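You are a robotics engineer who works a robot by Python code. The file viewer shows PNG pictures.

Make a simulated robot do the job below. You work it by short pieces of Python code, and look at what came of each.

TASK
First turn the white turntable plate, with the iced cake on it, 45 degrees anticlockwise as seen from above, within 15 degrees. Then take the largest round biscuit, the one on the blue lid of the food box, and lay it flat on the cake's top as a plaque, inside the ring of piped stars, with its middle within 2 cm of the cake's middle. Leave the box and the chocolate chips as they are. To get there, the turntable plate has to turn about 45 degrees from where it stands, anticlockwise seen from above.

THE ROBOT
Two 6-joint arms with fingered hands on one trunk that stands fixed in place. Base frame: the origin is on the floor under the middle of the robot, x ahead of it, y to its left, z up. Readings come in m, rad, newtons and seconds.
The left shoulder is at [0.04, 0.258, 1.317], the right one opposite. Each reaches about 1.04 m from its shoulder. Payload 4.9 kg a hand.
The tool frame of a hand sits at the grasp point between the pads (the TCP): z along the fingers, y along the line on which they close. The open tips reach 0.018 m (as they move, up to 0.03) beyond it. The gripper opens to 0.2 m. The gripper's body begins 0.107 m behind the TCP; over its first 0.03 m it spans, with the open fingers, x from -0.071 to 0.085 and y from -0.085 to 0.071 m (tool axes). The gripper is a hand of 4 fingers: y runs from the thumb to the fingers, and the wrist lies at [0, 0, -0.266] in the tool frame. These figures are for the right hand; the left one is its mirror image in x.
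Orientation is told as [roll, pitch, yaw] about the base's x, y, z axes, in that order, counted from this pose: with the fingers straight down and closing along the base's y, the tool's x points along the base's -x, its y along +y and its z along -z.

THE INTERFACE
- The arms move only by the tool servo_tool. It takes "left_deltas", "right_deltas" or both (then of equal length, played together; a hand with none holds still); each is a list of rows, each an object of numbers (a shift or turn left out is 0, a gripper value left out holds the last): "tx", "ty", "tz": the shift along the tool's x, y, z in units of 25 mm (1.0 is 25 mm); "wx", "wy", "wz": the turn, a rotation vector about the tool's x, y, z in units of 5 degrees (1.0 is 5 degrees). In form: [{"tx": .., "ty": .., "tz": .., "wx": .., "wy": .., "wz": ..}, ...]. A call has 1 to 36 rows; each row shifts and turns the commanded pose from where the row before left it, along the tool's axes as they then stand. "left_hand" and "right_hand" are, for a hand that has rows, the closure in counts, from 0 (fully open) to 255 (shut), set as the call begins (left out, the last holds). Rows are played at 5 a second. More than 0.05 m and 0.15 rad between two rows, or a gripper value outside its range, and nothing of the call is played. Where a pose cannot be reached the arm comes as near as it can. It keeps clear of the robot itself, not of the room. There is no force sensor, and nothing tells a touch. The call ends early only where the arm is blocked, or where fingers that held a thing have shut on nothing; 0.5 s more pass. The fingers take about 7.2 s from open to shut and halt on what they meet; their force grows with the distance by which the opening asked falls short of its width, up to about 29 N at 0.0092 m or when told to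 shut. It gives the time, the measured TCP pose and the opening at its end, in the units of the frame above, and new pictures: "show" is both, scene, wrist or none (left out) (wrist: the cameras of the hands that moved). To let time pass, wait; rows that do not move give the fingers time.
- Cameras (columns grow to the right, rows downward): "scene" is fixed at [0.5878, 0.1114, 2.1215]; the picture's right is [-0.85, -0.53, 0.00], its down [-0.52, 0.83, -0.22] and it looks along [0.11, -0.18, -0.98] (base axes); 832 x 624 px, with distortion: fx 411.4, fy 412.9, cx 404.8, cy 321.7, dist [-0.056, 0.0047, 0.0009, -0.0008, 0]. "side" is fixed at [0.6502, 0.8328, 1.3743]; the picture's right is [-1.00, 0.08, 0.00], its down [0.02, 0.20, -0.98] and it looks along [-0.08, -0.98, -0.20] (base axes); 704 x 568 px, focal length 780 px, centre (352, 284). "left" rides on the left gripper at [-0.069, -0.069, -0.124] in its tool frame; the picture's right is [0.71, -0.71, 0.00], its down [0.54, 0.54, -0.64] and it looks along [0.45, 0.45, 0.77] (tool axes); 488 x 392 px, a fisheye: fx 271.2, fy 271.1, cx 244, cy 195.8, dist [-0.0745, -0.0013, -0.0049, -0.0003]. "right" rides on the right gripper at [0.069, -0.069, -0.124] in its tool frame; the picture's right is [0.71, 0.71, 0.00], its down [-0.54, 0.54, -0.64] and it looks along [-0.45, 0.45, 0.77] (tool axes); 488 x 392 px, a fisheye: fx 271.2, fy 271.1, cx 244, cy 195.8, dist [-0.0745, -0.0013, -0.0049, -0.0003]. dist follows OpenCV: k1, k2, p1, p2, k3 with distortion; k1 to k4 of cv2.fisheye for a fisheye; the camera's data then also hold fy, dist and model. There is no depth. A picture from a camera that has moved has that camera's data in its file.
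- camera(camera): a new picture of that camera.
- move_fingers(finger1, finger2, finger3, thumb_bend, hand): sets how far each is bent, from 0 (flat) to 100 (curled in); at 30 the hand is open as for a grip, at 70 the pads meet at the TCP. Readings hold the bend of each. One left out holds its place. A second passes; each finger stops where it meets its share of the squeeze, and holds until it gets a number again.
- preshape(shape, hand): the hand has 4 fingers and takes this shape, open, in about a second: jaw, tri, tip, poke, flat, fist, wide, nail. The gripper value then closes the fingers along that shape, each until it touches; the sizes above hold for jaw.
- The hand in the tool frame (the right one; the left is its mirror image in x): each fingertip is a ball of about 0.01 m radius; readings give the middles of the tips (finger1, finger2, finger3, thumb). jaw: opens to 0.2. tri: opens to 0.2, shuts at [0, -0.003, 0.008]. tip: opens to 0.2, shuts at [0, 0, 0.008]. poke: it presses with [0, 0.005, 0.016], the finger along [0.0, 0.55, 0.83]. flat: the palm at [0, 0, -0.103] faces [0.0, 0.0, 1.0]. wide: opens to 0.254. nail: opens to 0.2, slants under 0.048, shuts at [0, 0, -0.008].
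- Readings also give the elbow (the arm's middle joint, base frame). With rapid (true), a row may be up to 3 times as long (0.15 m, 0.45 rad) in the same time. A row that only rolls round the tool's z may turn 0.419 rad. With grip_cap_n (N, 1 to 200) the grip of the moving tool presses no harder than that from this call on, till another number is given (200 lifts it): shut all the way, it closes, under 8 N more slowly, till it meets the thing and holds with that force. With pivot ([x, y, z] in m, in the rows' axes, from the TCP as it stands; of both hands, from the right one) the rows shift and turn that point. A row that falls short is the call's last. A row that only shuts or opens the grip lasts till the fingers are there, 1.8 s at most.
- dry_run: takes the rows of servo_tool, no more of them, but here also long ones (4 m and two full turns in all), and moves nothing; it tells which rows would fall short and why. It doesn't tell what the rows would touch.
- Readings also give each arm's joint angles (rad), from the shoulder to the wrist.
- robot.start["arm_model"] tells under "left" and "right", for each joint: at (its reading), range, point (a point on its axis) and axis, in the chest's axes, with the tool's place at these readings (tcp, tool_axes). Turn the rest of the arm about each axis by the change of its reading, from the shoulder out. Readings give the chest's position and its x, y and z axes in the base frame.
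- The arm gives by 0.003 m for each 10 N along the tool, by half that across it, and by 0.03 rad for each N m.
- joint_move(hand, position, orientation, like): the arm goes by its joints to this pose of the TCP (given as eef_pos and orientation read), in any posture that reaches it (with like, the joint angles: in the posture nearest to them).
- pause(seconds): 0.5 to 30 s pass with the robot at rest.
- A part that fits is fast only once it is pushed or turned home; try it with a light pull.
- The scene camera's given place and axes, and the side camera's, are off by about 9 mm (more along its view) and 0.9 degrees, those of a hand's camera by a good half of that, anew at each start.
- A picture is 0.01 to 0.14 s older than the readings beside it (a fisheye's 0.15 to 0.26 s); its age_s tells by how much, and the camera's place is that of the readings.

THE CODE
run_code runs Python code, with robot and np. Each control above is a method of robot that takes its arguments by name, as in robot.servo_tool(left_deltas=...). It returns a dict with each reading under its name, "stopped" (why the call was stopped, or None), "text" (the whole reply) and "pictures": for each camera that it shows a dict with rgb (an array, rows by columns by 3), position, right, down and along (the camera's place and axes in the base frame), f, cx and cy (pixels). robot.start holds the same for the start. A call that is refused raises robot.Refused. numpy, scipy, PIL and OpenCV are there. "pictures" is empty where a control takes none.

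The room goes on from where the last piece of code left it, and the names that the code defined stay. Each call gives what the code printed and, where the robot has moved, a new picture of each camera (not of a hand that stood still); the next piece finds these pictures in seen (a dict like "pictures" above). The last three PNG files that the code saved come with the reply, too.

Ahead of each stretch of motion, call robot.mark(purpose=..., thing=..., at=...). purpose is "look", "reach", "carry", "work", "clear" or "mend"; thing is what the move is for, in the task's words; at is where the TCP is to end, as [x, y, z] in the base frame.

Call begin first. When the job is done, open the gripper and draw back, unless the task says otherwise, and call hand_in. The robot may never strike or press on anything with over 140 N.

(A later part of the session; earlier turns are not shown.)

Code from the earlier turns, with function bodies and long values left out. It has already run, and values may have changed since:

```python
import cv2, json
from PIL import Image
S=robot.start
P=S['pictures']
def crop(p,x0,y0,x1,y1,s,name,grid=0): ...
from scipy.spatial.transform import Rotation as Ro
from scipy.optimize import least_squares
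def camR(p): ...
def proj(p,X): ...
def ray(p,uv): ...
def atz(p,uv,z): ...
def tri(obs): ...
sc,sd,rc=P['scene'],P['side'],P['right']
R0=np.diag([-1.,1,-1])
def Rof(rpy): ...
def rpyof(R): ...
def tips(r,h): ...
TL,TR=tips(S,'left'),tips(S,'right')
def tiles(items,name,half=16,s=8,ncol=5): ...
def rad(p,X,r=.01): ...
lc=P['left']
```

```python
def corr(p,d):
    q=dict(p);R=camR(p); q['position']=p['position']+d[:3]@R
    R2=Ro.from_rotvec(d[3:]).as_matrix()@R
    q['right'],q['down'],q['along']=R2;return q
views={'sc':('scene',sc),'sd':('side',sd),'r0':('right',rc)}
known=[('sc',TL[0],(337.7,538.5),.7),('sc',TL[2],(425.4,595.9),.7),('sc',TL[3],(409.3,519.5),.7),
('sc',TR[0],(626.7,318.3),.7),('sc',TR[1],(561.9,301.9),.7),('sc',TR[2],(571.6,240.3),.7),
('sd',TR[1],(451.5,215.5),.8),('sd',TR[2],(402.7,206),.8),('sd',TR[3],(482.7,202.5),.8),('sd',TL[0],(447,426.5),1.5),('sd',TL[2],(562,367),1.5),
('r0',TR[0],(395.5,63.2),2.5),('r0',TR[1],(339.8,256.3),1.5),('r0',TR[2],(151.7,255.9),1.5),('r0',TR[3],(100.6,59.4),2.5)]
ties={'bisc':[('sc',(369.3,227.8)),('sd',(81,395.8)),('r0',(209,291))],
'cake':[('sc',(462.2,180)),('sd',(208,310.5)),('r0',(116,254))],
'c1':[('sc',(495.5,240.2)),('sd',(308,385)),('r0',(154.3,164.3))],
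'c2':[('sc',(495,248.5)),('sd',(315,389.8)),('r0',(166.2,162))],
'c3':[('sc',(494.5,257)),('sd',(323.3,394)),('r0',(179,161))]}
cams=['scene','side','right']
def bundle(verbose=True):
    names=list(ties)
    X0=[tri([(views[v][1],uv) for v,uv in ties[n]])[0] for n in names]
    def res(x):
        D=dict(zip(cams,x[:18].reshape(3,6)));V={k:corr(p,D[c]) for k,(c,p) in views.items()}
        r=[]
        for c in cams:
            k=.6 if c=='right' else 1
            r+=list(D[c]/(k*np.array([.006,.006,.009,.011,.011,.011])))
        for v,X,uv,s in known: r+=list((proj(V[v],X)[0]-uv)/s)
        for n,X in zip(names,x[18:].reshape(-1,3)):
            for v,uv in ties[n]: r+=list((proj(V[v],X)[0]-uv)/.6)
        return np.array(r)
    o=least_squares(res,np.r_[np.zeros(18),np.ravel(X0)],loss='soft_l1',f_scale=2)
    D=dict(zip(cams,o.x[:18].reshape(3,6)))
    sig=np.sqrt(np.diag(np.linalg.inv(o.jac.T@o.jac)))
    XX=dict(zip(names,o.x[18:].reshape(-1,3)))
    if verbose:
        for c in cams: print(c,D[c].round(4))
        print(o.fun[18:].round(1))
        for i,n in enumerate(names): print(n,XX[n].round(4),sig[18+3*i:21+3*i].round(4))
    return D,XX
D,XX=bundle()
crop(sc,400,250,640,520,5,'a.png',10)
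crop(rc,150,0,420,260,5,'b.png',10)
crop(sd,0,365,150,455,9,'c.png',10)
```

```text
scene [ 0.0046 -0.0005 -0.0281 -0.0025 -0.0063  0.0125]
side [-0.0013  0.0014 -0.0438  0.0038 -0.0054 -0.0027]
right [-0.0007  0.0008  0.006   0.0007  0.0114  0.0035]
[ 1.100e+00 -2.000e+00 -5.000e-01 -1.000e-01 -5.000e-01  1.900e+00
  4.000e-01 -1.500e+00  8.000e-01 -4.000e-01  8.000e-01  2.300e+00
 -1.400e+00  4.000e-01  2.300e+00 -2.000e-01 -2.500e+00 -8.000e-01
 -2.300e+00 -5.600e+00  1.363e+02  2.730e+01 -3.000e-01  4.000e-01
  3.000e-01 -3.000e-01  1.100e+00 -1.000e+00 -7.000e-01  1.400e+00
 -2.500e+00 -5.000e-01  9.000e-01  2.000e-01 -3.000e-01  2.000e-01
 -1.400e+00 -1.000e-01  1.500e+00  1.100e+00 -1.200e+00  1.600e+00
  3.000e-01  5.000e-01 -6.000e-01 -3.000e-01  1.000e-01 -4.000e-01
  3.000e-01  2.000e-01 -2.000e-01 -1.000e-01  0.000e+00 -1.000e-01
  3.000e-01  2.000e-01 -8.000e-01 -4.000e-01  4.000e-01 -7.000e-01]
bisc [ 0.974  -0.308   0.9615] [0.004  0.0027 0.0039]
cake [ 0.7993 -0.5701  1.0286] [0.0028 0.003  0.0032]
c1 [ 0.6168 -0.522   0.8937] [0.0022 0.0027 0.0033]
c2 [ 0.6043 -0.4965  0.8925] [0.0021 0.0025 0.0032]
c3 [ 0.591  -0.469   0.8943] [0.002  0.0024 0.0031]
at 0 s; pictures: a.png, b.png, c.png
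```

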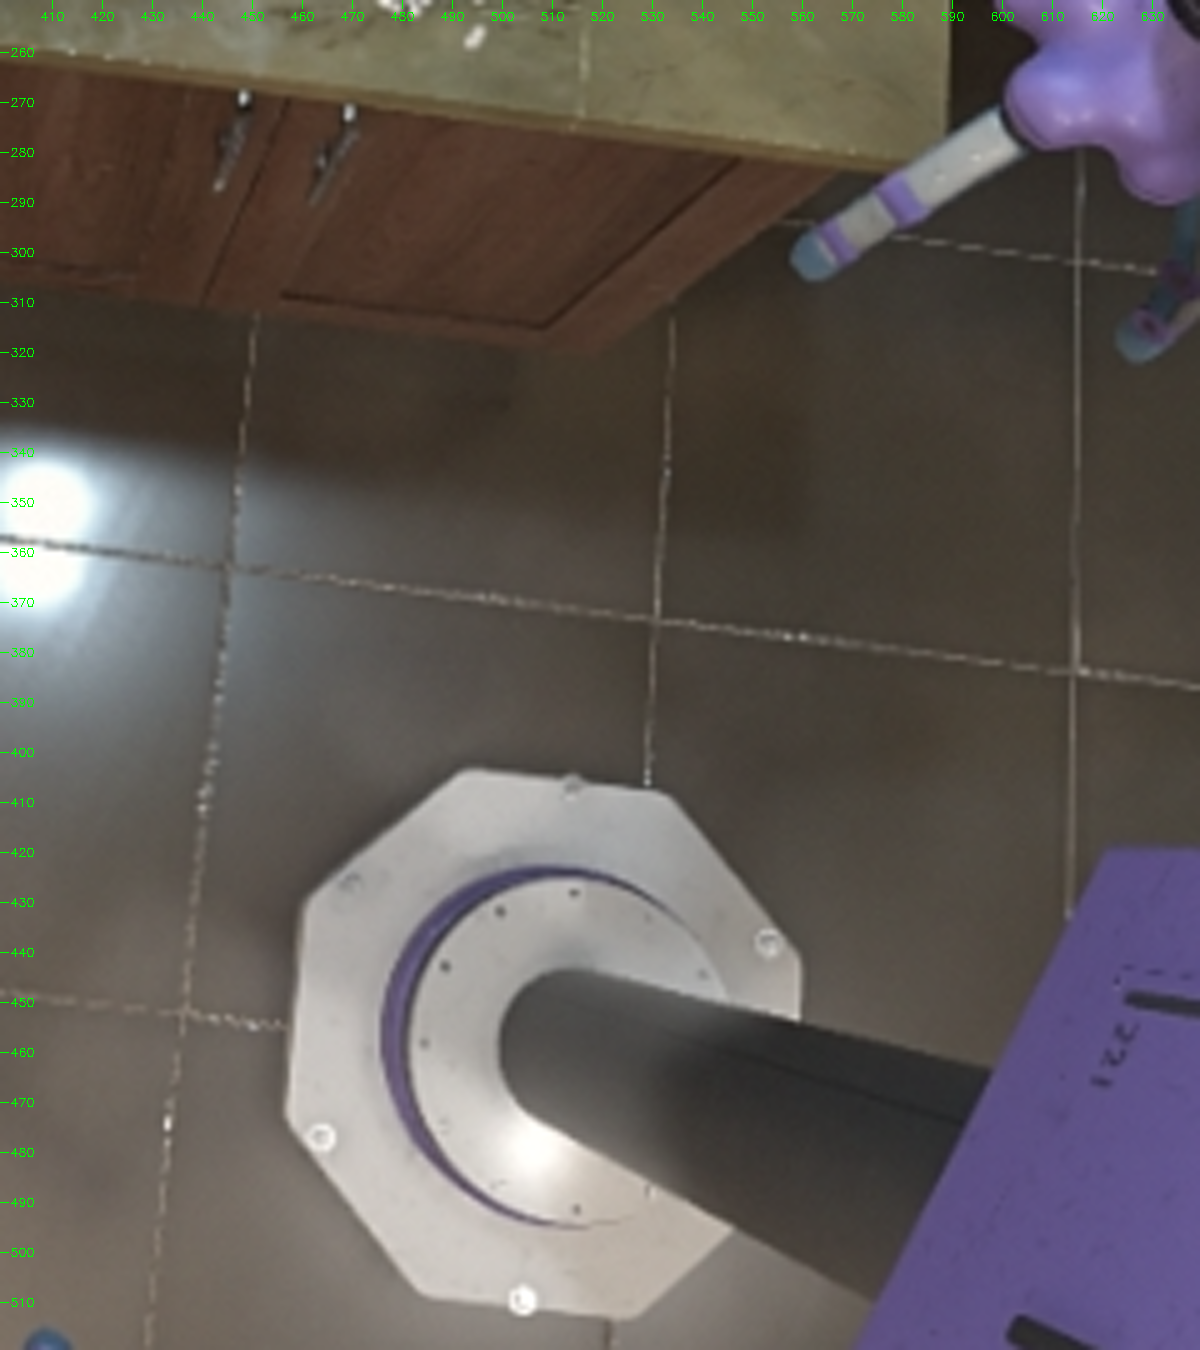

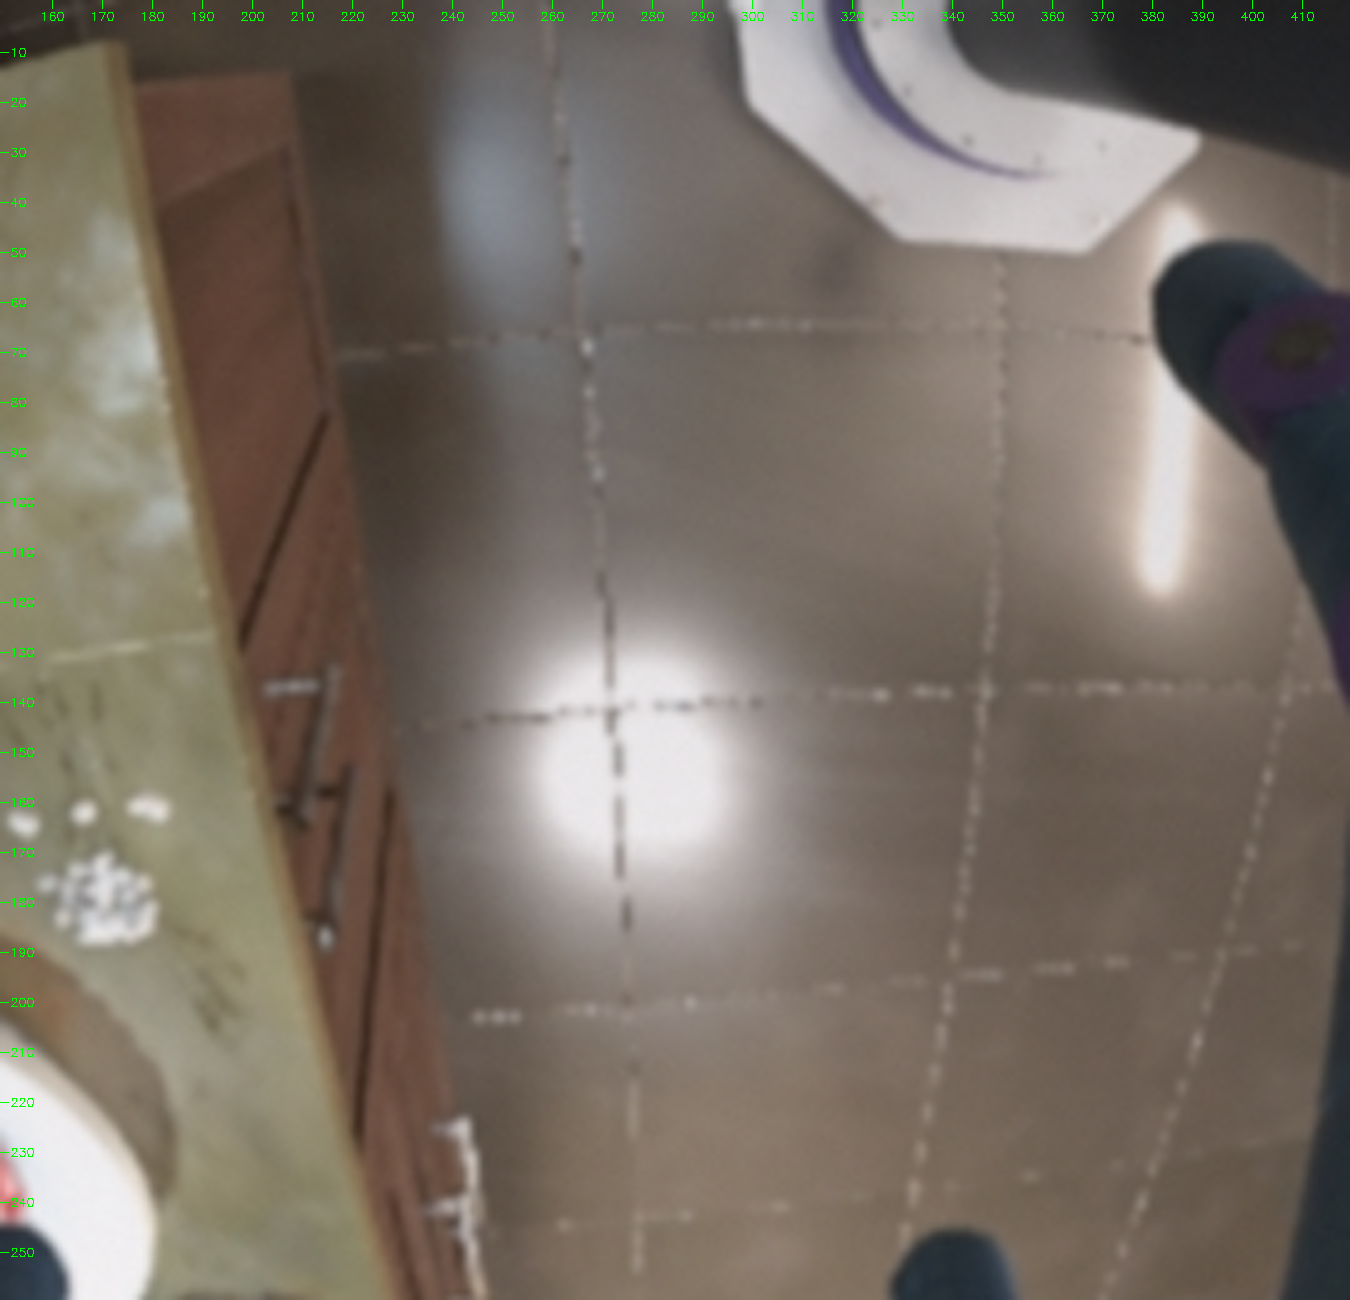

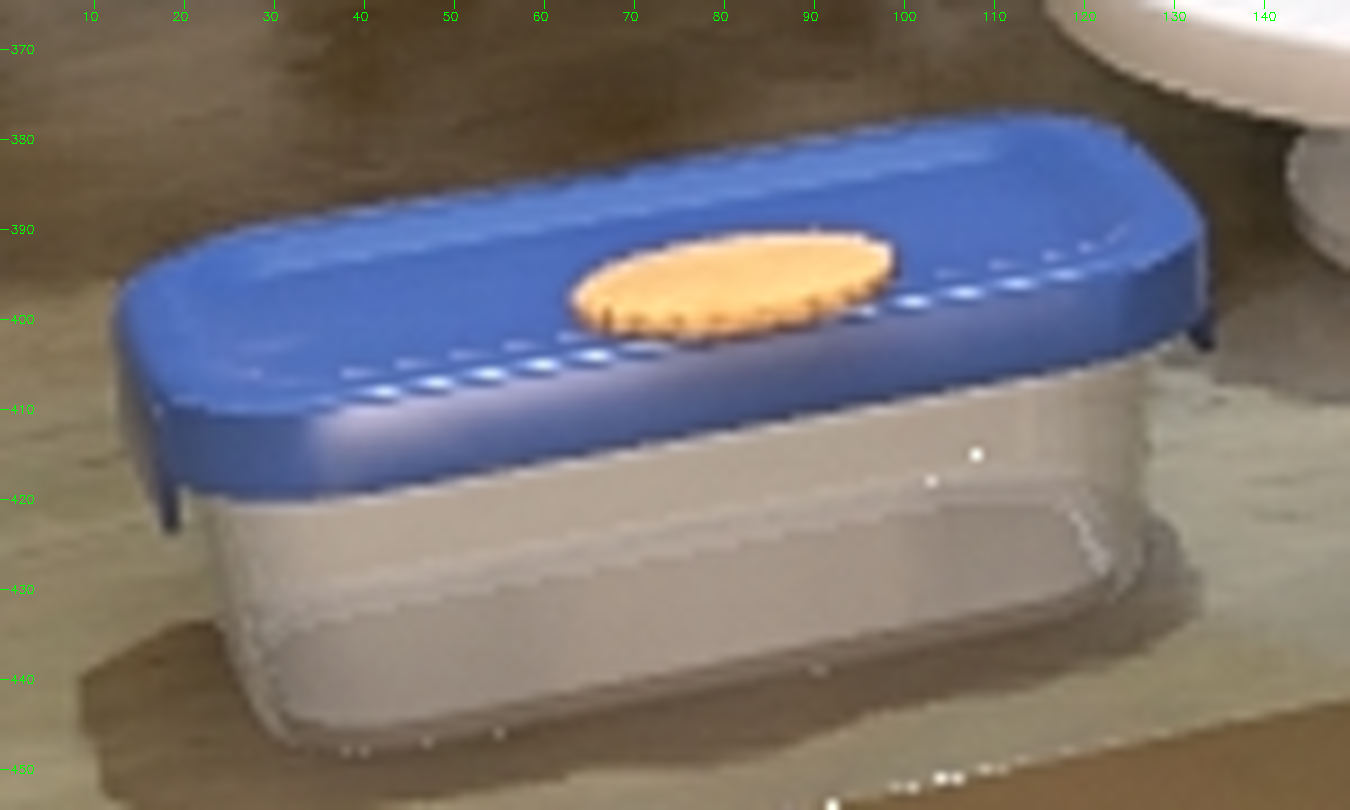

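```python
known[10]=('sd',TL[3],(562,367),1.5)
ties['seam']=[('sc',(515.4,273.3)),('r0',(192.3,126.6)),('sd',(371.3,395.7))]
ties['f1']=[('sc',(445.2,363)),('r0',(266.3,66.3))]
ties['f2']=[('sc',(436.5,452.3)),('r0',(350,65))]
ties['h1']=[('sc',(448.3,269)),('r0',(214.5,187)),('sd',(264.7,460))]
ties['h2']=[('sc',(469.3,272)),('sd',(302.8,450.3))]
def bundle(verbose=True,extra=None):
    names=list(ties)
    X0=[tri([(views[v][1],uv) for v,uv in ties[n]])[0] for n in names]
    def res(x):
        D=dict(zip(cams,x[:18].reshape(3,6)));V={k:corr(p,D[c]) for k,(c,p) in views.items()}
        r=[]
        for c in cams:
            k=.6 if c=='right' else 1
            r+=list(D[c]/(k*np.array([.006,.006,.012,.011,.011,.011])))
        for v,X,uv,s in known: r+=list((proj(V[v],X)[0]-uv)/s)
        for n,X in zip(names,x[18:].reshape(-1,3)):
            for v,uv in ties[n]: r+=list((proj(V[v],X)[0]-uv)/.6)
            if n[0]=='f': r.append(X[2]/.002)
        return np.array(r)
    o=least_squares(res,np.r_[np.zeros(18),np.ravel(X0)],loss='soft_l1',f_scale=2)
    D=dict(zip(cams,o.x[:18].reshape(3,6)))
    sig=np.sqrt(np.diag(np.linalg.inv(o.jac.T@o.jac)))
    XX=dict(zip(names,o.x[18:].reshape(-1,3)))
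    if verbose:
        for c in cams: print(c,D[c].round(4))
        print(o.fun[18:].round(1))
        for i,n in enumerate(names): print(n,XX[n].round(4),sig[18+3*i:21+3*i].round(4))
    return D,XX
np.set_printoptions(suppress=True,linewidth=160)
D,XX=bundle()
V={k:corr(p,D[c]) for k,(c,p) in views.items()}
def circ(c,r,n=200):
    a=np.linspace(0,2*np.pi,n);return np.array(c)+r*np.c_[np.cos(a),np.sin(a),0*a]
def fitcirc(obs,x0,fixz=None):
    def res(x):
        z=x[2] if fixz is None else fixz
        r=[]
        for p,pts in obs:
            C=proj(p,circ([x[0],x[1],z],x[3],720))
            for uv in pts:
                i=np.argmin(((C[:-1]-uv)**2).sum(1));t=C[i+1]-C[i];t/=np.linalg.norm(t);d=np.array(uv)-C[i]
                r.append(t[0]*d[1]-t[1]*d[0])
        return r
    o=least_squares(res,x0,diff_step=1e-4);return o.x.round(4),np.round(o.fun,1)
def cv(pts,x0,y0,s): return [(x/s+x0-.5,y/s+y0-.5) for x,y in pts]
plate_sc=cv([(461,335),(720,100),(987,345),(735,577),(540,487),(900,515),(540,172)],330,135,6)
plate_sd=cv([(462,340),(560,392),(780,408),(1000,370),(1087,305),(560,270),(650,247),(1040,262)],0,270,4)
plate_r=cv([(260,292),(150,322),(420,345),(560,462),(590,600),(530,652)],60,140,5)
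print(fitcirc([(V['sc'],plate_sc),(V['sd'],plate_sd),(V['r0'],plate_r)],[.82,-.53,.96,.137]))
cake_sc=cv([(653,262),(945,270),(800,399),(700,363),(900,365),(690,175),(900,175)],330,135,6)
cake_sd=cv([(668,172),(1003,162),(830,203),(720,196),(950,190),(965,140)],0,270,4)
print(fitcirc([(V['sc'],cake_sc),(V['sd'],cake_sd)],[.8,-.56,1.03,.07]))
b_sc=cv([(190,562),(289,562),(240,515),(240,606),(205,530),(275,595)],330,135,6)
b_sd=cv([(572,297),(894,258),(780,232),(700,316),(830,297),(640,257)],0,365,9)
print(fitcirc([(V['sc'],b_sc),(V['sd'],b_sd)],[.97,-.3,.97,.027]))
ring_sc=cv([(700,285),(893,285),(800,202),(797,362)],330,135,6)
print(fitcirc([(V['sc'],ring_sc)],[.8,-.56,1.03,.045],fixz=1.035))
```

```text
scene [-0.0071 -0.004  -0.0218  0.003  -0.02    0.013 ]
side [ 0.0003  0.0044 -0.0088 -0.0009 -0.0067 -0.003 ]
right [-0.0021  0.0007  0.0062  0.0037  0.003   0.0038]
[ 0.3 -0.9 -0.5  0.2 -0.9  2.3 -0.6 -2.4  0.4 -1.3  0.3  1.2 -0.3 -0.   1.7 -0.4 -0.8 -0.9  0.2  0.3 -0.1  0.1 -0.1  0.4 -0.  -0.8  0.7 -1.3 -0.6  0.8 -0.2
 -0.1  0.  -0.1  0.1 -0.2 -0.5  0.4  0.7  1.  -1.3  1.9 -0.1 -0.   0.1  0.  -0.   0.  -0.2 -0.5  0.6  0.3 -0.1  0.4 -0.2 -0.6  0.1 -0.   0.3 -0.2 -0.1 -1.
  0.5 -0.3 -0.  -0.  -0.  -0.4  0.4 -0.1 -0.  -0.1 -0.3  0.3 -0.2 -0.   0.8  4.5 -0.6 -0.2 -0.9 -0.3  2.   1.1 -1.  -0. ]
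bisc [ 0.9582 -0.3049  0.9708] [0.0024 0.0022 0.0028]
cake [ 0.7896 -0.5633  1.0354] [0.0019 0.0025 0.0025]
c1 [ 0.6108 -0.5162  0.904 ] [0.0018 0.0021 0.0022]
c2 [ 0.5986 -0.4914  0.9028] [0.0018 0.002  0.0021]
c3 [ 0.5857 -0.4645  0.9044] [0.0018 0.0019 0.002 ]
seam [ 0.5017 -0.4553  0.9017] [0.0017 0.0018 0.0019]
f1 [ 0.5079 -0.2343 -0.0001] [0.0054 0.0046 0.002 ]
f2 [ 0.3121  0.1734 -0.    ] [0.0055 0.0049 0.002 ]
h1 [ 0.6892 -0.3685  0.8278] [0.0022 0.0023 0.0024]
h2 [ 0.6255 -0.4067  0.8253] [0.0022 0.004  0.003 ]
(array([ 0.8157, -0.5552,  0.9691,  0.1394]), array([ 0.2, -0.1,  0.1,  0.6, -1.3, -0.6, -1.5,  0.7, -0.5,  0.6,  0.6, -0.2,  0.5,  0.8, -0.2,  1.2, -0.6,  0. , -0.5,  0.2,  0.2]))
(array([ 0.7899, -0.5693,  1.0349,  0.0748]), array([-0.2, -0.3, -0.2,  0.3, -0.6, -0.2,  0.1,  0.3,  0.7, -0.3, -0.6,  0.3, -0.6]))
(array([ 0.9574, -0.3037,  0.9723,  0.0249]), array([-0.1,  0.4,  0.2,  0. , -0.2,  0.6,  0.7,  0.1, -0.8, -1.2, -0.8, -1. ]))
(array([ 0.787 , -0.5607,  1.03  ,  0.0472]), array([ 0.5,  0.6, -0.6, -0.6]))
at 0 s; pictures: none, as the robot has not moved
```

```python
AM=S['arm_model'];CH=np.array([0,0,1.317])
def fk(q,h='right'):
    m=AM[h];R=np.eye(3);t=np.zeros(3);pts=[]
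    for i in range(7):
        p=np.array(m['point'][i]);pts.append(R@p+t+CH)
        if i==2: continue
        a=np.array(m['axis'][i]);a/=np.linalg.norm(a)
        Ri=Ro.from_rotvec(a*(q[i]-m['at'][i])).as_matrix()
        t=t+R@(p-Ri@p);R=R@Ri
    return R@np.array(m['tcp'])+t+CH,R@np.array(m['tool_axes']).T,np.array(pts)
idx=[0,1,3,4,5,6]
def ik(p,R,q0,h='right'):
    rg=np.array(AM[h]['range'])[idx]
    def full(x):
        q=np.zeros(7);q[idx]=x;return q
    def res(x):
        a,b,_=fk(full(x),h);return np.r_[a-p,.3*Ro.from_matrix(b@R.T).as_rotvec()]
    o=least_squares(res,np.clip(np.array(q0)[idx],rg[:,0]+1e-4,rg[:,1]-1e-4),bounds=(rg[:,0],rg[:,1]))
    return full(o.x),np.linalg.norm(o.fun)
def Rt(az,tilt,roll=0):
    # fingers lean from straight down toward azimuth az; roll about tool z
    return Ro.from_euler('z',az,degrees=True).as_matrix()@Ro.from_euler('y',-tilt,degrees=True).as_matrix()@R0@Ro.from_euler('z',roll,degrees=True).as_matrix()
q0=np.array(S['right_joint angles'])
print(fk(q0)[:2],Rof(S['right_orientation']))
for nm,p,az in [('bisc',[.958,-.304,.975],0),('cake',[.806,-.582,1.045],-20),('plate',[.78,-.445,.985],-12)]:
    for t in range(0,65,5):
        q,e=ik(np.array(p),Rt(az,t),q0);print(nm,t,q.round(2),round(e,4))
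print(robot.dry_run.__doc__)
```

```text
(array([ 0.35167227, -0.39984542,  1.24544056]), array([[-0.89570157,  0.44460109,  0.0008523 ],
       [ 0.44460155,  0.89570149,  0.00056779],
       [-0.00044497,  0.00084231, -0.99999949]])) [[-0.89560765  0.44484282 -0.00134045]
 [ 0.44484371  0.8956081  -0.00045076]
 [ 0.001      -0.001      -0.999999  ]]
bisc 0 [ 1.34  0.19  0.    0.03 -2.86  1.19  0.83] 0.2001
bisc 5 [ 1.34  0.19  0.    0.03 -2.86  1.14  0.83] 0.1806
bisc 10 [ 1.34  0.18  0.    0.03 -2.86  1.1   0.83] 0.1612
bisc 15 [ 1.34  0.18  0.    0.03 -2.86  1.05  0.84] 0.1422
bisc 20 [ 1.34  0.17  0.    0.03 -2.86  1.    0.85] 0.1237
bisc 25 [ 1.34  0.16  0.    0.03 -2.86  0.94  0.86] 0.1059
bisc 30 [ 1.34  0.15  0.    0.03 -2.86  0.88  0.88] 0.089
bisc 35 [ 1.33  0.14  0.    0.03 -2.86  0.82  0.9 ] 0.0738
bisc 40 [ 1.33  0.13  0.    0.03 -2.86  0.75  0.92] 0.0608
bisc 45 [ 1.32  0.12  0.    0.03 -2.86  0.67  0.96] 0.0513
bisc 50 [ 1.31  0.11  0.    0.03 -2.86  0.58  1.  ] 0.0467
bisc 55 [ 0.93  0.14  0.    0.67 -2.86  0.74  1.01] 0.0508
bisc 60 [ 0.84  0.13  0.    0.79 -2.86  0.66  1.05] 0.0415
cake 0 [-1.13  2.57  0.    0.77 -0.41  1.23  1.07] 0.1017
cake 5 [-1.09  2.57  0.    0.84 -0.4   1.11  1.12] 0.089
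cake 10 [-1.05  2.57  0.    0.91 -0.4   0.98  1.17] 0.0767
cake 15 [-1.02  2.57  0.    0.98 -0.4   0.86  1.24] 0.065
cake 20 [-1.    2.57  0.    1.05 -0.41  0.73  1.31] 0.0539
cake 25 [-0.97  2.57  0.    1.11 -0.44  0.6   1.4 ] 0.0434
cake 30 [-0.95  2.57  0.    1.18 -0.49  0.47  1.51] 0.0338
cake 35 [-0.94  2.57  0.    1.24 -0.6   0.34  1.68] 0.0251
cake 40 [-0.93  2.57  0.    1.29 -0.87  0.21  2.02] 0.0175
cake 45 [-0.93  2.57  0.    1.35 -1.65  0.14  2.83] 0.011
cake 50 [-0.94  2.57  0.    1.33 -1.82  0.12  3.  ] 0.0199
cake 55 [-0.95  2.57  0.    1.31 -1.82  0.1   3.  ] 0.042
cake 60 [-0.96  2.57  0.    1.28 -1.81  0.07  3.  ] 0.065
plate 0 [-0.94  2.57  0.    1.28 -0.34  0.83  1.15] 0.1343
plate 5 [-0.92  2.57  0.    1.33 -0.33  0.72  1.18] 0.1227
plate 10 [-0.9   2.57  0.    1.37 -0.32  0.6   1.22] 0.1115
plate 15 [-0.89  2.57  0.    1.42 -0.31  0.49  1.27] 0.101
plate 20 [-0.88  2.57  0.    1.46 -0.32  0.37  1.32] 0.0911
plate 25 [-0.87  2.57  0.    1.51 -0.34  0.25  1.4 ] 0.0819
plate 30 [-0.87  2.57  0.    1.55 -0.44  0.13  1.55] 0.0736
plate 35 [-0.88  2.57  0.    1.59 -1.85  0.03  3.  ] 0.0663
plate 40 [-0.88  2.57  0.    1.57 -1.85  0.01  3.  ] 0.0638
plate 45 [-0.9   2.57  0.    1.65 -0.08 -0.27  1.36] 0.0549
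plate 50 [-0.91  2.57  0.    1.68 -0.1  -0.41  1.44] 0.051
plate 55 [-0.94  2.57  0.    1.7  -0.1  -0.55  1.51] 0.0484
plate 60 [ 0.27  0.55  0.    1.6  -2.86  0.93  1.46] 0.0572
None
at 0 s; pictures: none, as the robot has not moved
```

```python
rng=np.random.default_rng(0)
def ikall(p,R,n=14,h='right'):
    rg=np.array(AM[h]['range']);out=[];best=9
    for i in range(n):
        q,e=ik(np.array(p),R,q0 if i==0 else rng.uniform(rg[:,0],rg[:,1]),h);best=min(best,e)
        if e<.002 and not any(np.abs(q-o).max()<.05 for o in out): out.append(q)
    return out,best
print(fk(q0)[2])
for e in [0.035,.3,.6]:
    q=q0.copy();q[3]=e;pts=fk(q)[2];print(e,np.linalg.norm(pts[5]-pts[1]))
for nm,p,az,ts in [('bisc',[.958,-.304,.975],-3,[35,40,45,50,60,70,80]),('cake',[.806,-.582,1.045],-22,[10,20,30,45,60,70]),('plate',[.78,-.445,.985],-14,[0,15,30,45])]:
    for t in ts:
        o,b=ikall(p,Rt(az,t),10);print(nm,t,round(b,4),[x.round(2).tolist() for x in o])
```

```text
[[ 0.04       -0.1817      1.317     ]
 [ 0.04       -0.2581      1.317     ]
 [ 0.02507595 -0.363996    1.35020197]
 [ 0.01991211 -0.61098666  1.44102376]
 [ 0.13640305 -0.5599158   1.47440006]
 [ 0.35151925 -0.39996977  1.51114051]
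 [ 0.35157163 -0.39994404  1.45614054]]
0.035 0.7720935615589186
0.3 0.7722031698137082
0.6 0.7560167598652363
bisc 35 0.0025 []
bisc 40 0.0 [[1.11, 0.05, 0.0, 0.53, 0.32, -1.11, -1.26]]
bisc 45 0.0 [[1.0, 0.05, 0.0, 0.7, 2.86, 1.07, 1.3], [1.0, 0.05, 0.0, 0.69, 0.3, -1.07, -1.27]]
bisc 50 0.0 [[0.92, 0.05, 0.0, 0.8, 0.28, -0.99, -1.29]]
bisc 60 0.0 [[0.8, 0.05, 0.0, 0.92, 0.21, -0.78, -1.34]]
bisc 70 0.0 [[0.72, 0.05, 0.0, 0.95, 0.12, -0.52, -1.39]]
bisc 80 0.0 [[0.68, 0.05, 0.0, 0.91, -0.02, -0.22, -1.4]]
cake 10 0.0089 []
cake 20 0.0 [[1.11, 0.44, 0.0, 0.75, 2.72, 1.88, 1.02], [1.11, 0.44, 0.0, 0.75, 0.78, -1.88, -0.92]]
cake 30 0.0 [[0.91, 0.47, 0.0, 1.05, 2.84, 1.78, 1.14], [0.91, 0.47, 0.0, 1.05, 0.8, -1.78, -0.9]]
cake 45 0.0 [[0.67, 0.53, 0.0, 1.32, 0.71, -1.49, -0.91]]
cake 60 0.0 [[0.48, 0.56, 0.0, 1.46, 0.5, -1.13, -0.9]]
cake 70 0.0 [[0.39, 0.56, 0.0, 1.5, 0.29, -0.88, -0.85]]
plate 0 0.0 [[1.24, 0.25, 0.0, 0.45, 2.5, 2.1, 0.87], [1.24, 0.25, 0.0, 0.45, 0.8, -2.1, -0.84]]
plate 15 0.0 [[0.89, 0.29, 0.0, 1.06, 2.59, 2.11, 0.93], [0.89, 0.29, 0.0, 1.06, 0.89, -2.11, -0.76]]
plate 30 0.0 [[0.67, 0.33, 0.0, 1.37, 2.75, 1.86, 1.14], [0.67, 0.33, 0.0, 1.37, 0.79, -1.86, -0.83]]
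plate 45 0.0 [[0.48, 0.35, 0.0, 1.57, 2.86, 1.52, 1.35], [0.47, 0.35, 0.0, 1.57, 0.62, -1.51, -0.9]]
at 0 s; pictures: none, as the robot has not moved
```

```python
print('cab corner',tri([(V['sc'],(712,71)),(V['sd'],(401,70))]))
def Rl(az,tilt,yaw=0):
    # hand yawed about vertical by yaw, then leaned by tilt toward azimuth az
    a=np.radians(az);ax=np.array([np.sin(a),-np.cos(a),0])
    return Ro.from_rotvec(ax*np.radians(tilt)).as_matrix()@Ro.from_euler('z',yaw,degrees=True).as_matrix()@R0
C=np.array([.816,-.555,.969])
Rp=Rl(-35,30,0);print(Rp.round(2))
qn=np.array([.9,.2,0,1,.5,-1.7,-1])
for a in [70,92,115]:
    p=C+[.12*np.cos(np.radians(a)),.12*np.sin(np.radians(a)),.015]
    q,e=ik(p,Rp,qn);print(a,p.round(3),q.round(2),e,fk(q)[2][[3,5]].round(2))
pt=np.array([.82,-.41,1.09])
qt,e=ik(pt,Rp,qn);print(qt,e)
for s in np.linspace(0,1,11):
    p,R,pts=fk(q0+(qt-q0)*s);print(round(s,1),p.round(3),R[:,2].round(2),pts[3].round(2),pts[5].round(2))
def rows_to(p0,Ra,way):
    rows=[]
    for p,R in way:
        t=Ra.T@(np.array(p)-p0)/.025;w=np.degrees(Ro.from_matrix(Ra.T@R).as_rotvec())/5
        rows.append(dict(zip(['tx','ty','tz','wx','wy','wz'],map(float,np.r_[t,w]))));p0=np.array(p);Ra=R
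    return rows
def seg(p0,Ra,p1,Rb,n,ease=True):
    s=np.arange(1,n+1)/n
    if ease: s=.5-.5*np.cos(np.pi*s)
    w=Ro.from_matrix(Ra.T@Rb).as_rotvec()
    return [(np.array(p0)+(np.array(p1)-p0)*k,Ra@Ro.from_rotvec(w*k).as_matrix()) for k in s]
p0=np.array(S['right_eef_pos']);Ra=Rof(S['right_orientation'])
print(robot.dry_run(right_deltas=rows_to(p0,Ra,seg(p0,Ra,pt,Rp,16)))['text'])
```

```text
cab corner (array([ 0.4028, -0.8104,  1.4789]), [array([0.5, 0.3]), array([-0.6,  0.1])])
[[-0.91  0.06  0.41]
 [-0.06  0.96 -0.29]
 [-0.41 -0.29 -0.87]]
70 [ 0.857 -0.442  0.984] [ 0.96  0.17  0.    0.89  0.36 -1.67 -1.19] 1.4945001876960345e-11 [[ 0.36 -0.32  1.13]
 [ 0.75 -0.37  1.21]]
92 [ 0.812 -0.435  0.984] [ 0.8   0.18  0.    1.17  0.46 -1.84 -1.11] 7.801008485779492e-15 [[ 0.33 -0.33  1.09]
 [ 0.7  -0.36  1.21]]
115 [ 0.765 -0.446  0.984] [ 0.67  0.24  0.    1.39  0.58 -1.97 -1.05] 8.723478314299827e-10 [[ 0.29 -0.35  1.05]
 [ 0.66 -0.37  1.21]]
[ 0.95568871  0.13754955  0.          1.1896308   0.53387735 -2.0796016  -1.01942981] 1.6063385846797098e-10
0.0 [ 0.352 -0.4    1.245] [ 0.  0. -1.] [ 0.02 -0.61  1.44] [ 0.35 -0.4   1.51]
0.1 [ 0.449 -0.342  1.286] [ 0.3   0.38 -0.88] [ 0.04 -0.63  1.38] [ 0.37 -0.44  1.52]
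0.2 [ 0.53  -0.303  1.38 ] [ 0.53  0.68 -0.51] [ 0.07 -0.63  1.33] [ 0.39 -0.48  1.52]
0.3 [ 0.591 -0.316  1.502] [ 0.65  0.76 -0.01] [ 0.11 -0.62  1.27] [ 0.42 -0.52  1.5 ]
0.4 [ 0.635 -0.396  1.601] [0.7  0.55 0.46] [ 0.15 -0.61  1.23] [ 0.45 -0.54  1.48]
0.5 [ 0.678 -0.517  1.634] [0.71 0.14 0.69] [ 0.19 -0.58  1.19] [ 0.49 -0.55  1.45]
0.6 [ 0.729 -0.63   1.579] [ 0.74 -0.3   0.6 ] [ 0.23 -0.54  1.16] [ 0.53 -0.55  1.42]
0.7 [ 0.785 -0.682  1.454] [ 0.76 -0.59  0.26] [ 0.27 -0.49  1.14] [ 0.58 -0.52  1.39]
0.8 [ 0.828 -0.649  1.303] [ 0.75 -0.63 -0.2 ] [ 0.31 -0.43  1.12] [ 0.63 -0.48  1.36]
0.9 [ 0.842 -0.546  1.173] [ 0.63 -0.49 -0.61] [ 0.34 -0.37  1.12] [ 0.67 -0.42  1.33]
1.0 [ 0.82 -0.41  1.09] [ 0.41 -0.29 -0.87] [ 0.36 -0.31  1.13] [ 0.71 -0.33  1.32]
right hand would fall short: row 6, 7, 8, 9, 10, 11, 12, 13, 14, 16 (row 6: joint 2 at its end (1 is at the shoulder); short by 0.019 m and 0.035 rad; another posture of the arm reaches the last pose)
right fingertips at the last pose, as now bent (base frame): [[0.724, -0.419, 1.039], [0.83, -0.308, 1.053], [0.923, -0.405, 1.129], [0.817, -0.517, 1.115]]
at 0 s; pictures: scene, side
```

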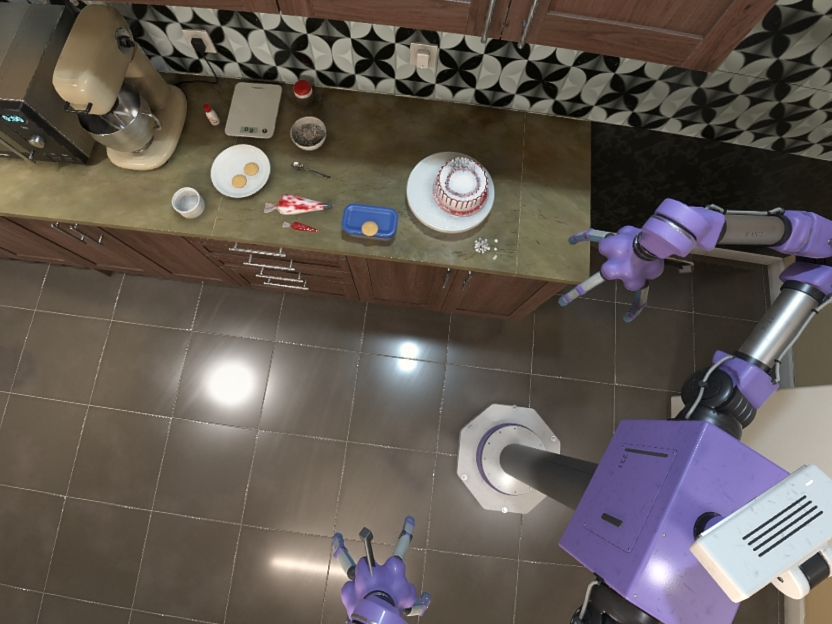

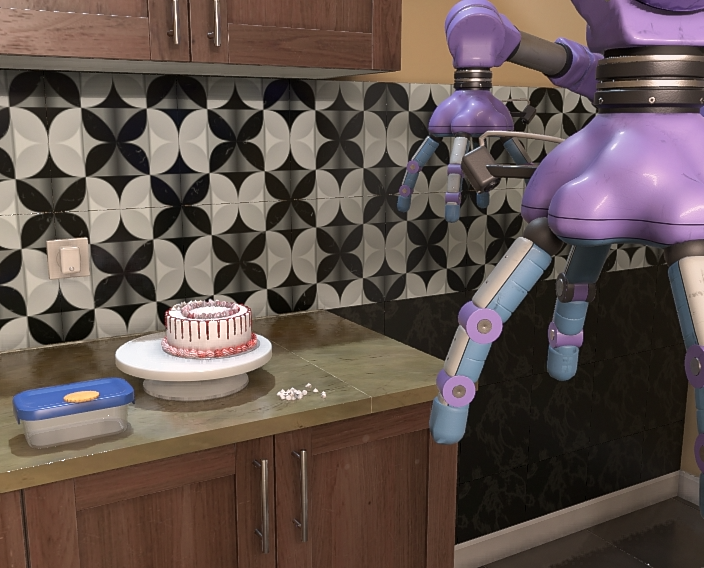

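```python
def pathinfo(qa,qb):
    Ps=np.array([fk(qa+(qb-qa)*s)[0] for s in np.linspace(0,1,21)])
    d=Ps[-1]-Ps[0];s=np.clip((Ps-Ps[0])@d/(d@d),0,1)
    dev=np.linalg.norm(Ps-Ps[0]-s[:,None]*d,axis=1).max()
    return round(dev,3),Ps[:,2].min().round(3),Ps[:,2].max().round(3),Ps[:,1].min().round(3)
for p in [(.82,-.38,1.13),(.75,-.33,1.13),(.65,-.25,1.1),(.8,-.3,1.25)]:
  for az,t in [(-20,45),(-20,60),(-10,75),(-5,90),(15,75),(15,60)]:
    q,e=ik(np.array(p),Rl(az,t,0),np.array([.4,.1,0,1.5,.2,-.9,-1.3]));print(p,az,t,q.round(2),round(e,3),pathinfo(q0,q))
print('same wrist branch')
qs=np.array([.9,.2,0,1,-2.7,1.7,2])
for nm,p in [('pre',(.82,-.4,1.12)),('p70',(.857,-.442,.984)),('p115',(.765,-.446,.984)),('bisc',(.958,-.304,.98)),('cake',(.806,-.582,1.045))]:
  for az in [-20,-30,-45,-60,-75]:
    for t in [30,45,55]:
      q,e=ik(np.array(p),Rl(az,t,az),qs)
      if e<.002: print(nm,az,t,q.round(2),pathinfo(q0,q) if nm=='pre' else '')
def rect(p,c,z,half,res=.0003,ang=25.6):
    n=int(2*half/res);u=(np.arange(n)-n/2)*res;a=np.radians(ang)
    e1=np.array([-np.cos(a),-np.sin(a),0]);e2=np.array([-np.sin(a),np.cos(a),0])
    X=np.array([c[0],c[1],z])+u[None,:,None]*e1+u[:,None,None]*e2
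    uv=proj(p,X.reshape(-1,3)).reshape(n,n,2).astype(np.float32)
    return cv2.remap(p['rgb'],uv[...,0],uv[...,1],cv2.INTER_CUBIC)
Image.fromarray(np.hstack([rect(V[k],(.965,-.325),.969,.1,.0004) for k in ['sc','sd','r0']])).save('a.png')
```

```text
(0.82, -0.38, 1.13) -20 45 [ 0.78  0.13  0.    1.51  0.49 -1.87 -1.07] 0.0 (np.float64(0.431), np.float64(1.13), np.float64(1.606), np.float64(-0.579))
(0.82, -0.38, 1.13) -20 60 [ 0.61  0.12  0.    1.66  0.24 -1.51 -1.19] 0.0 (np.float64(0.375), np.float64(1.13), np.float64(1.555), np.float64(-0.508))
(0.82, -0.38, 1.13) -10 75 [ 0.43  0.23  0.    1.75  0.25 -1.04 -1.23] 0.0 (np.float64(0.323), np.float64(1.13), np.float64(1.497), np.float64(-0.45))
(0.82, -0.38, 1.13) -5 90 [ 0.32  0.28  0.    1.71  0.14 -0.54 -1.26] 0.0 (np.float64(0.275), np.float64(1.13), np.float64(1.44), np.float64(-0.412))
(0.82, -0.38, 1.13) 15 75 [ 0.44  0.52  0.    1.63  1.09 -0.91 -1.36] 0.0 (np.float64(0.346), np.float64(1.13), np.float64(1.531), np.float64(-0.486))
(0.82, -0.38, 1.13) 15 60 [ 0.6   0.47  0.    1.58  1.1  -1.37 -1.15] 0.0 (np.float64(0.393), np.float64(1.13), np.float64(1.576), np.float64(-0.532))
(0.75, -0.33, 1.13) -20 45 [ 0.64  0.02  0.    1.79  0.47 -2.06 -0.99] 0.0 (np.float64(0.41), np.float64(1.13), np.float64(1.586), np.float64(-0.51))
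(0.75, -0.33, 1.13) -20 60 [ 0.46 -0.03  0.    1.92  0.16 -1.63 -1.2 ] 0.0 (np.float64(0.36), np.float64(1.13), np.float64(1.534), np.float64(-0.446))
(0.75, -0.33, 1.13) -10 75 [ 0.27  0.11  0.    2.    0.18 -1.15 -1.21] 0.0 (np.float64(0.311), np.float64(1.13), np.float64(1.474), np.float64(-0.4))
(0.75, -0.33, 1.13) -5 90 [ 0.14  0.19  0.    1.96  0.05 -0.63 -1.21] 0.0 (np.float64(0.265), np.float64(1.13), np.float64(1.41), np.float64(-0.4))
(0.75, -0.33, 1.13) 15 75 [ 0.25  0.54  0.    1.92  0.95 -0.94 -1.12] 0.0 (np.float64(0.313), np.float64(1.13), np.float64(1.483), np.float64(-0.4))
(0.75, -0.33, 1.13) 15 60 [ 0.43  0.48  0.    1.88  1.07 -1.45 -0.96] 0.0 (np.float64(0.361), np.float64(1.13), np.float64(1.54), np.float64(-0.441))
(0.65, -0.25, 1.1) -20 45 [ 0.38 -0.37  0.    2.1   0.08 -2.02 -1.21] 0.0 (np.float64(0.374), np.float64(1.1), np.float64(1.532), np.float64(-0.419))
(0.65, -0.25, 1.1) -20 60 [ 0.19 -0.4   0.    2.19 -0.1  -1.52 -1.46] 0.017 (np.float64(0.334), np.float64(1.099), np.float64(1.481), np.float64(-0.4))
(0.65, -0.25, 1.1) -10 75 [-0.03 -0.37  0.    2.26 -0.05 -1.02 -1.59] 0.0 (np.float64(0.292), np.float64(1.1), np.float64(1.422), np.float64(-0.4))
(0.65, -0.25, 1.1) -5 90 [-0.15 -0.19  0.    2.2   0.01 -0.54 -1.59] 0.0 (np.float64(0.258), np.float64(1.1), np.float64(1.369), np.float64(-0.4))
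(0.65, -0.25, 1.1) 15 75 [-0.02  0.39  0.    2.24  0.71 -0.99 -1.01] 0.0 (np.float64(0.285), np.float64(1.1), np.float64(1.419), np.float64(-0.4))
(0.65, -0.25, 1.1) 15 60 [ 0.17  0.33  0.    2.23  0.91 -1.55 -0.84] 0.0 (np.float64(0.331), np.float64(1.1), np.float64(1.482), np.float64(-0.4))
(0.8, -0.3, 1.25) -20 45 [ 0.97 -0.05  0.    1.55  0.47 -2.2  -0.94] 0.0 (np.float64(0.431), np.float64(1.245), np.float64(1.662), np.float64(-0.56))
(0.8, -0.3, 1.25) -20 60 [ 0.79 -0.11  0.    1.73  0.16 -1.81 -1.17] 0.0 (np.float64(0.372), np.float64(1.245), np.float64(1.618), np.float64(-0.485))
(0.8, -0.3, 1.25) -10 75 [ 0.59 -0.01  0.    1.88  0.2  -1.39 -1.24] 0.0 (np.float64(0.322), np.float64(1.244), np.float64(1.57), np.float64(-0.418))
(0.8, -0.3, 1.25) -5 90 [ 0.44  0.07  0.    1.91  0.16 -0.91 -1.3 ] 0.0 (np.float64(0.276), np.float64(1.241), np.float64(1.515), np.float64(-0.4))
(0.8, -0.3, 1.25) 15 75 [ 0.59  0.36  0.    1.83  0.95 -1.29 -1.05] 0.0 (np.float64(0.336), np.float64(1.245), np.float64(1.582), np.float64(-0.43))
(0.8, -0.3, 1.25) 15 60 [ 0.77  0.3   0.    1.73  1.06 -1.75 -0.88] 0.0 (np.float64(0.388), np.float64(1.245), np.float64(1.633), np.float64(-0.492))
same wrist branch
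at 0 s; pictures: a.png
```

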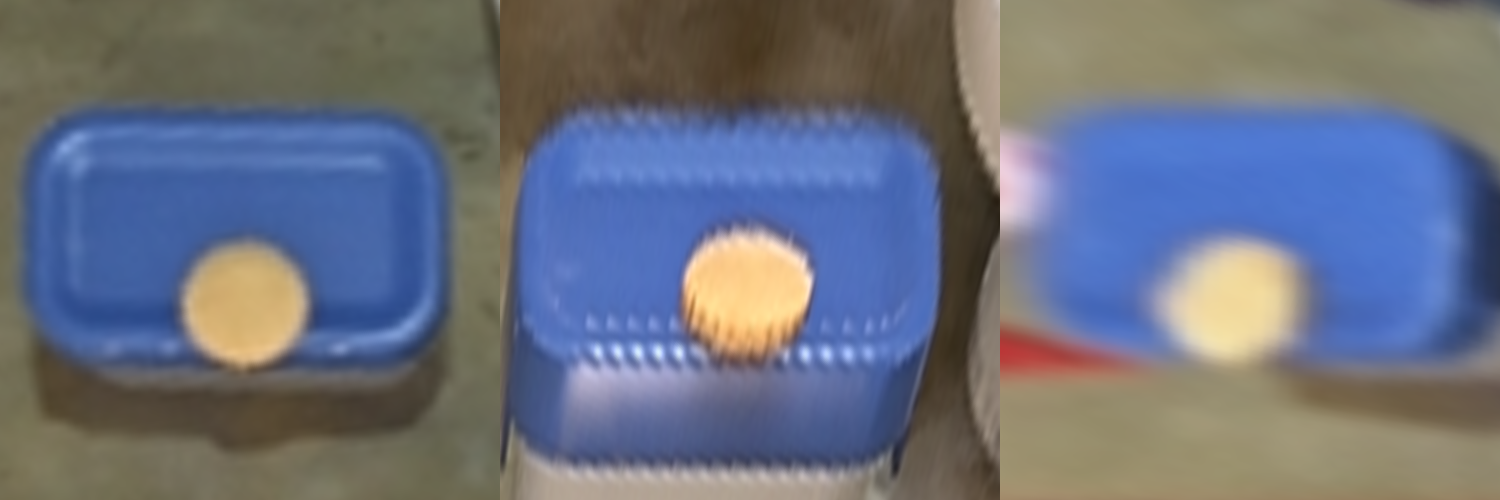

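```python
def show(r):
    print(r['stopped'],r['clock'],r['right_eef_pos'],r['right_orientation'],'w',r['right_gripper_width'],r['right_bend'],'\n',r['right_fingertips'],r['right_joint angles'])
pt=np.array([.80,-.38,1.15]);Rpre=Rl(-25,42,0)
qt,e=ik(pt,Rpre,qn);print(qt,e)
robot.mark(purpose='reach',thing='white turntable plate',at=[.857,-.442,.984])
r=robot.preshape(shape='poke',hand='right');show(r)
try:
    r=robot.joint_move(hand='right',position=pt.tolist(),orientation=rpyof(Rpre).tolist(),like=qt.tolist());show(r);print(r['text'])
except robot.Refused as e: print('refused',e)
```

```text
[ 0.82442015  0.11098981  0.          1.53137932  0.51118116 -2.04957162 -1.01760059] 2.5124874461494616e-10
None 1.6 [0.3514, -0.3997, 1.2448] [-0.001, 0.001, -0.461] w 0.0004 [75.0, 75.0, 75.0, 84.0] 
 [[0.0332, -0.0004, -0.0372], [0.0001, 0.0321, -0.0348], [-0.0333, 0.0001, -0.037], [0.0006, 0.0021, 0.0069]] [0.424, 1.902, 0.0, 2.246, -1.778, 2.112, 1.946]
refused it found no way there; nothing moved
at 2 s; pictures: scene, right, side
```

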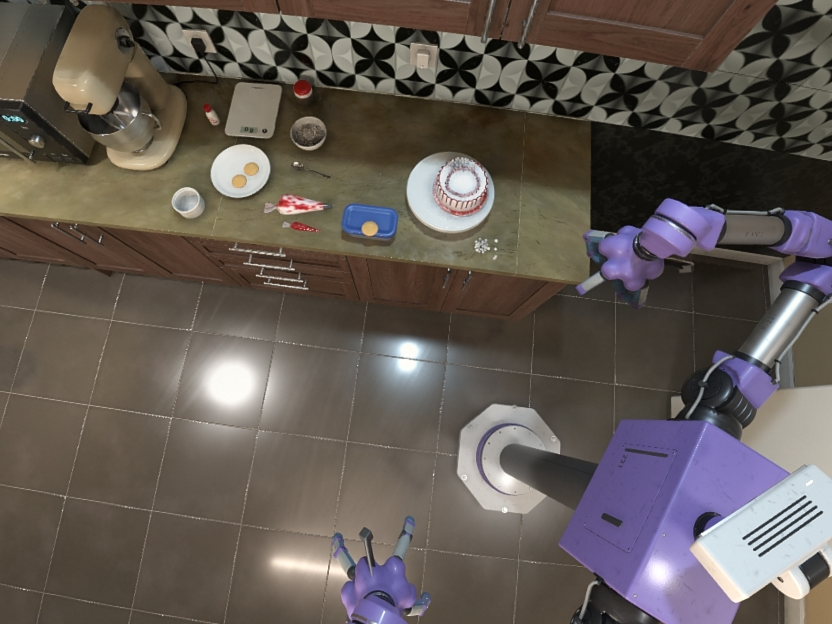

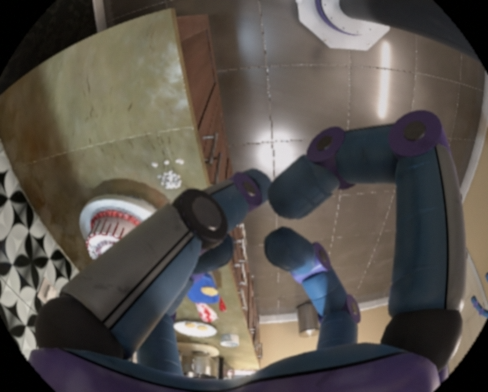

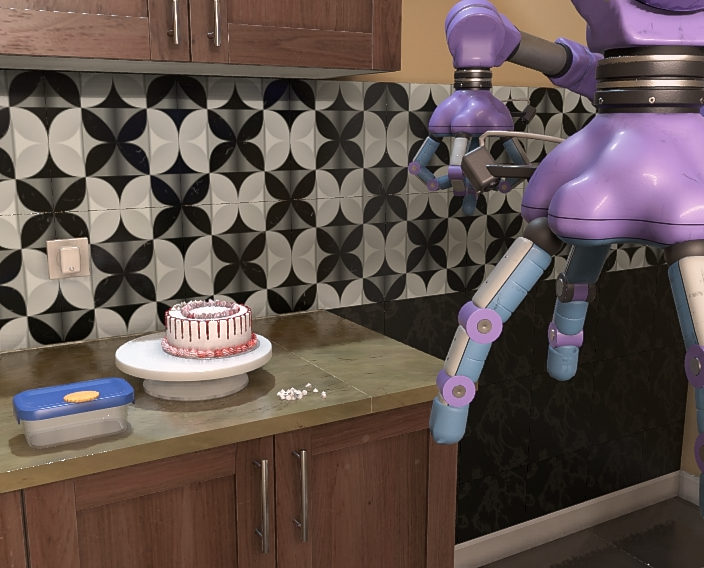

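```python
cand=[]
for x in [.68,.75,.8]:
 for y in [-.25,-.33,-.4]:
  for z in [1.18,1.25,1.32,1.38]:
   for az,t in [(-5,90),(-5,100),(-5,110),(-15,90),(-15,100),(5,100)]:
    q,e=ik(np.array([x,y,z]),Rl(az,t,az),np.array([.4,.2,0,1.9,.1,-.5,-1.3]))
    if e<.002 and q[5]<-.25: cand.append((pathinfo(q0,q),(x,y,z),az,t,q.round(2)))
cand.sort(key=lambda c:c[0][0])
for c in cand[:25]: print(np.array(c[0]),*c[1:])
```

```text
[ 0.177  1.18   1.264 -0.4  ] (0.68, -0.4, 1.18) -5 110 [-0.07  0.54  0.    2.01 -1.1  -0.35  0.18]
[ 0.192  1.18   1.382 -0.4  ] (0.8, -0.25, 1.18) -15 100 [ 0.3  -0.23  0.    1.75 -0.77 -0.42 -0.9 ]
[ 0.193  1.18   1.276 -0.4  ] (0.68, -0.4, 1.18) 5 100 [-0.12  0.88  0.    2.06 -0.55 -0.34 -0.01]
[ 0.202  1.221  1.327 -0.4  ] (0.68, -0.4, 1.25) 5 100 [-0.06  1.08  0.    2.14 -0.31 -0.48  0.02]
[ 0.204  1.18   1.38  -0.4  ] (0.75, -0.25, 1.18) -15 100 [ 0.17 -0.28  0.    1.91 -0.66 -0.41 -1.07]
[ 0.206  1.23   1.379 -0.4  ] (0.68, -0.4, 1.32) 5 100 [ 0.03  1.26  0.    2.18 -0.1  -0.57  0.06]
[ 0.206  1.24   1.489 -0.4  ] (0.8, -0.25, 1.32) -5 110 [ 0.44 -0.1   0.    1.84 -0.15 -0.42 -1.35]
[ 0.207  1.239  1.426 -0.4  ] (0.8, -0.33, 1.25) -5 110 [ 0.34  0.16  0.    1.78 -0.31 -0.26 -1.01]
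[ 0.208  1.231  1.426 -0.4  ] (0.75, -0.25, 1.25) -5 110 [ 0.22 -0.12  0.    1.95 -0.2  -0.29 -1.38]
[ 0.209  1.22   1.341 -0.4  ] (0.68, -0.4, 1.25) -5 110 [-0.    0.65  0.    2.11 -0.64 -0.47 -0.13]
[ 0.209  1.234  1.388 -0.4  ] (0.75, -0.4, 1.25) -5 110 [ 0.2   0.45  0.    1.9  -0.46 -0.31 -0.55]
[ 0.209  1.237  1.45  -0.4  ] (0.8, -0.25, 1.25) -15 100 [ 0.39 -0.25  0.    1.82 -0.54 -0.56 -1.1 ]
[ 0.21   1.242  1.536 -0.4  ] (0.8, -0.25, 1.38) -5 110 [ 0.54 -0.1   0.    1.86 -0.07 -0.56 -1.37]
[ 0.214  1.233  1.412 -0.4  ] (0.75, -0.33, 1.25) -5 110 [ 0.22  0.19  0.    1.94 -0.31 -0.32 -0.95]
[ 0.215  1.235  1.485 -0.4  ] (0.75, -0.25, 1.32) -5 110 [ 0.33 -0.13  0.    2.01 -0.08 -0.48 -1.43]
[ 0.215  1.238  1.534 -0.4  ] (0.75, -0.25, 1.38) -5 110 [ 0.45 -0.13  0.    2.03 -0.02 -0.64 -1.42]
[ 0.217  1.24   1.51  -0.4  ] (0.8, -0.25, 1.32) -15 100 [ 0.5  -0.26  0.    1.86 -0.41 -0.72 -1.19]
[ 0.218  1.23   1.447 -0.4  ] (0.75, -0.25, 1.25) -15 100 [ 0.27 -0.32  0.    1.98 -0.46 -0.57 -1.25]
[ 0.219  1.238  1.446 -0.4  ] (0.68, -0.4, 1.38) 5 100 [ 0.17  1.3   0.    2.18  0.18 -0.61 -0.12]
[ 0.221  1.22   1.384 -0.4  ] (0.68, -0.33, 1.25) -5 110 [ 0.05  0.28  0.    2.15 -0.39 -0.4  -0.76]
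[ 0.221  1.242  1.559 -0.4  ] (0.8, -0.25, 1.38) -15 100 [ 0.62 -0.26  0.    1.86 -0.33 -0.85 -1.22]
[ 0.221  1.18   1.4   -0.4  ] (0.8, -0.33, 1.18) -15 100 [ 0.3   0.01  0.    1.77 -0.56 -0.48 -0.84]
[ 0.223  1.235  1.508 -0.4  ] (0.75, -0.25, 1.32) -15 100 [ 0.4  -0.34  0.    2.02 -0.35 -0.74 -1.32]
[ 0.223  1.239  1.558 -0.4  ] (0.75, -0.25, 1.38) -15 100 [ 0.52 -0.34  0.    2.03 -0.29 -0.89 -1.33]
[ 0.223  1.241  1.492 -0.4  ] (0.8, -0.33, 1.32) -5 110 [ 0.44  0.17  0.    1.83 -0.07 -0.43 -1.15]
at 2 s; pictures: none, as the robot has not moved
```

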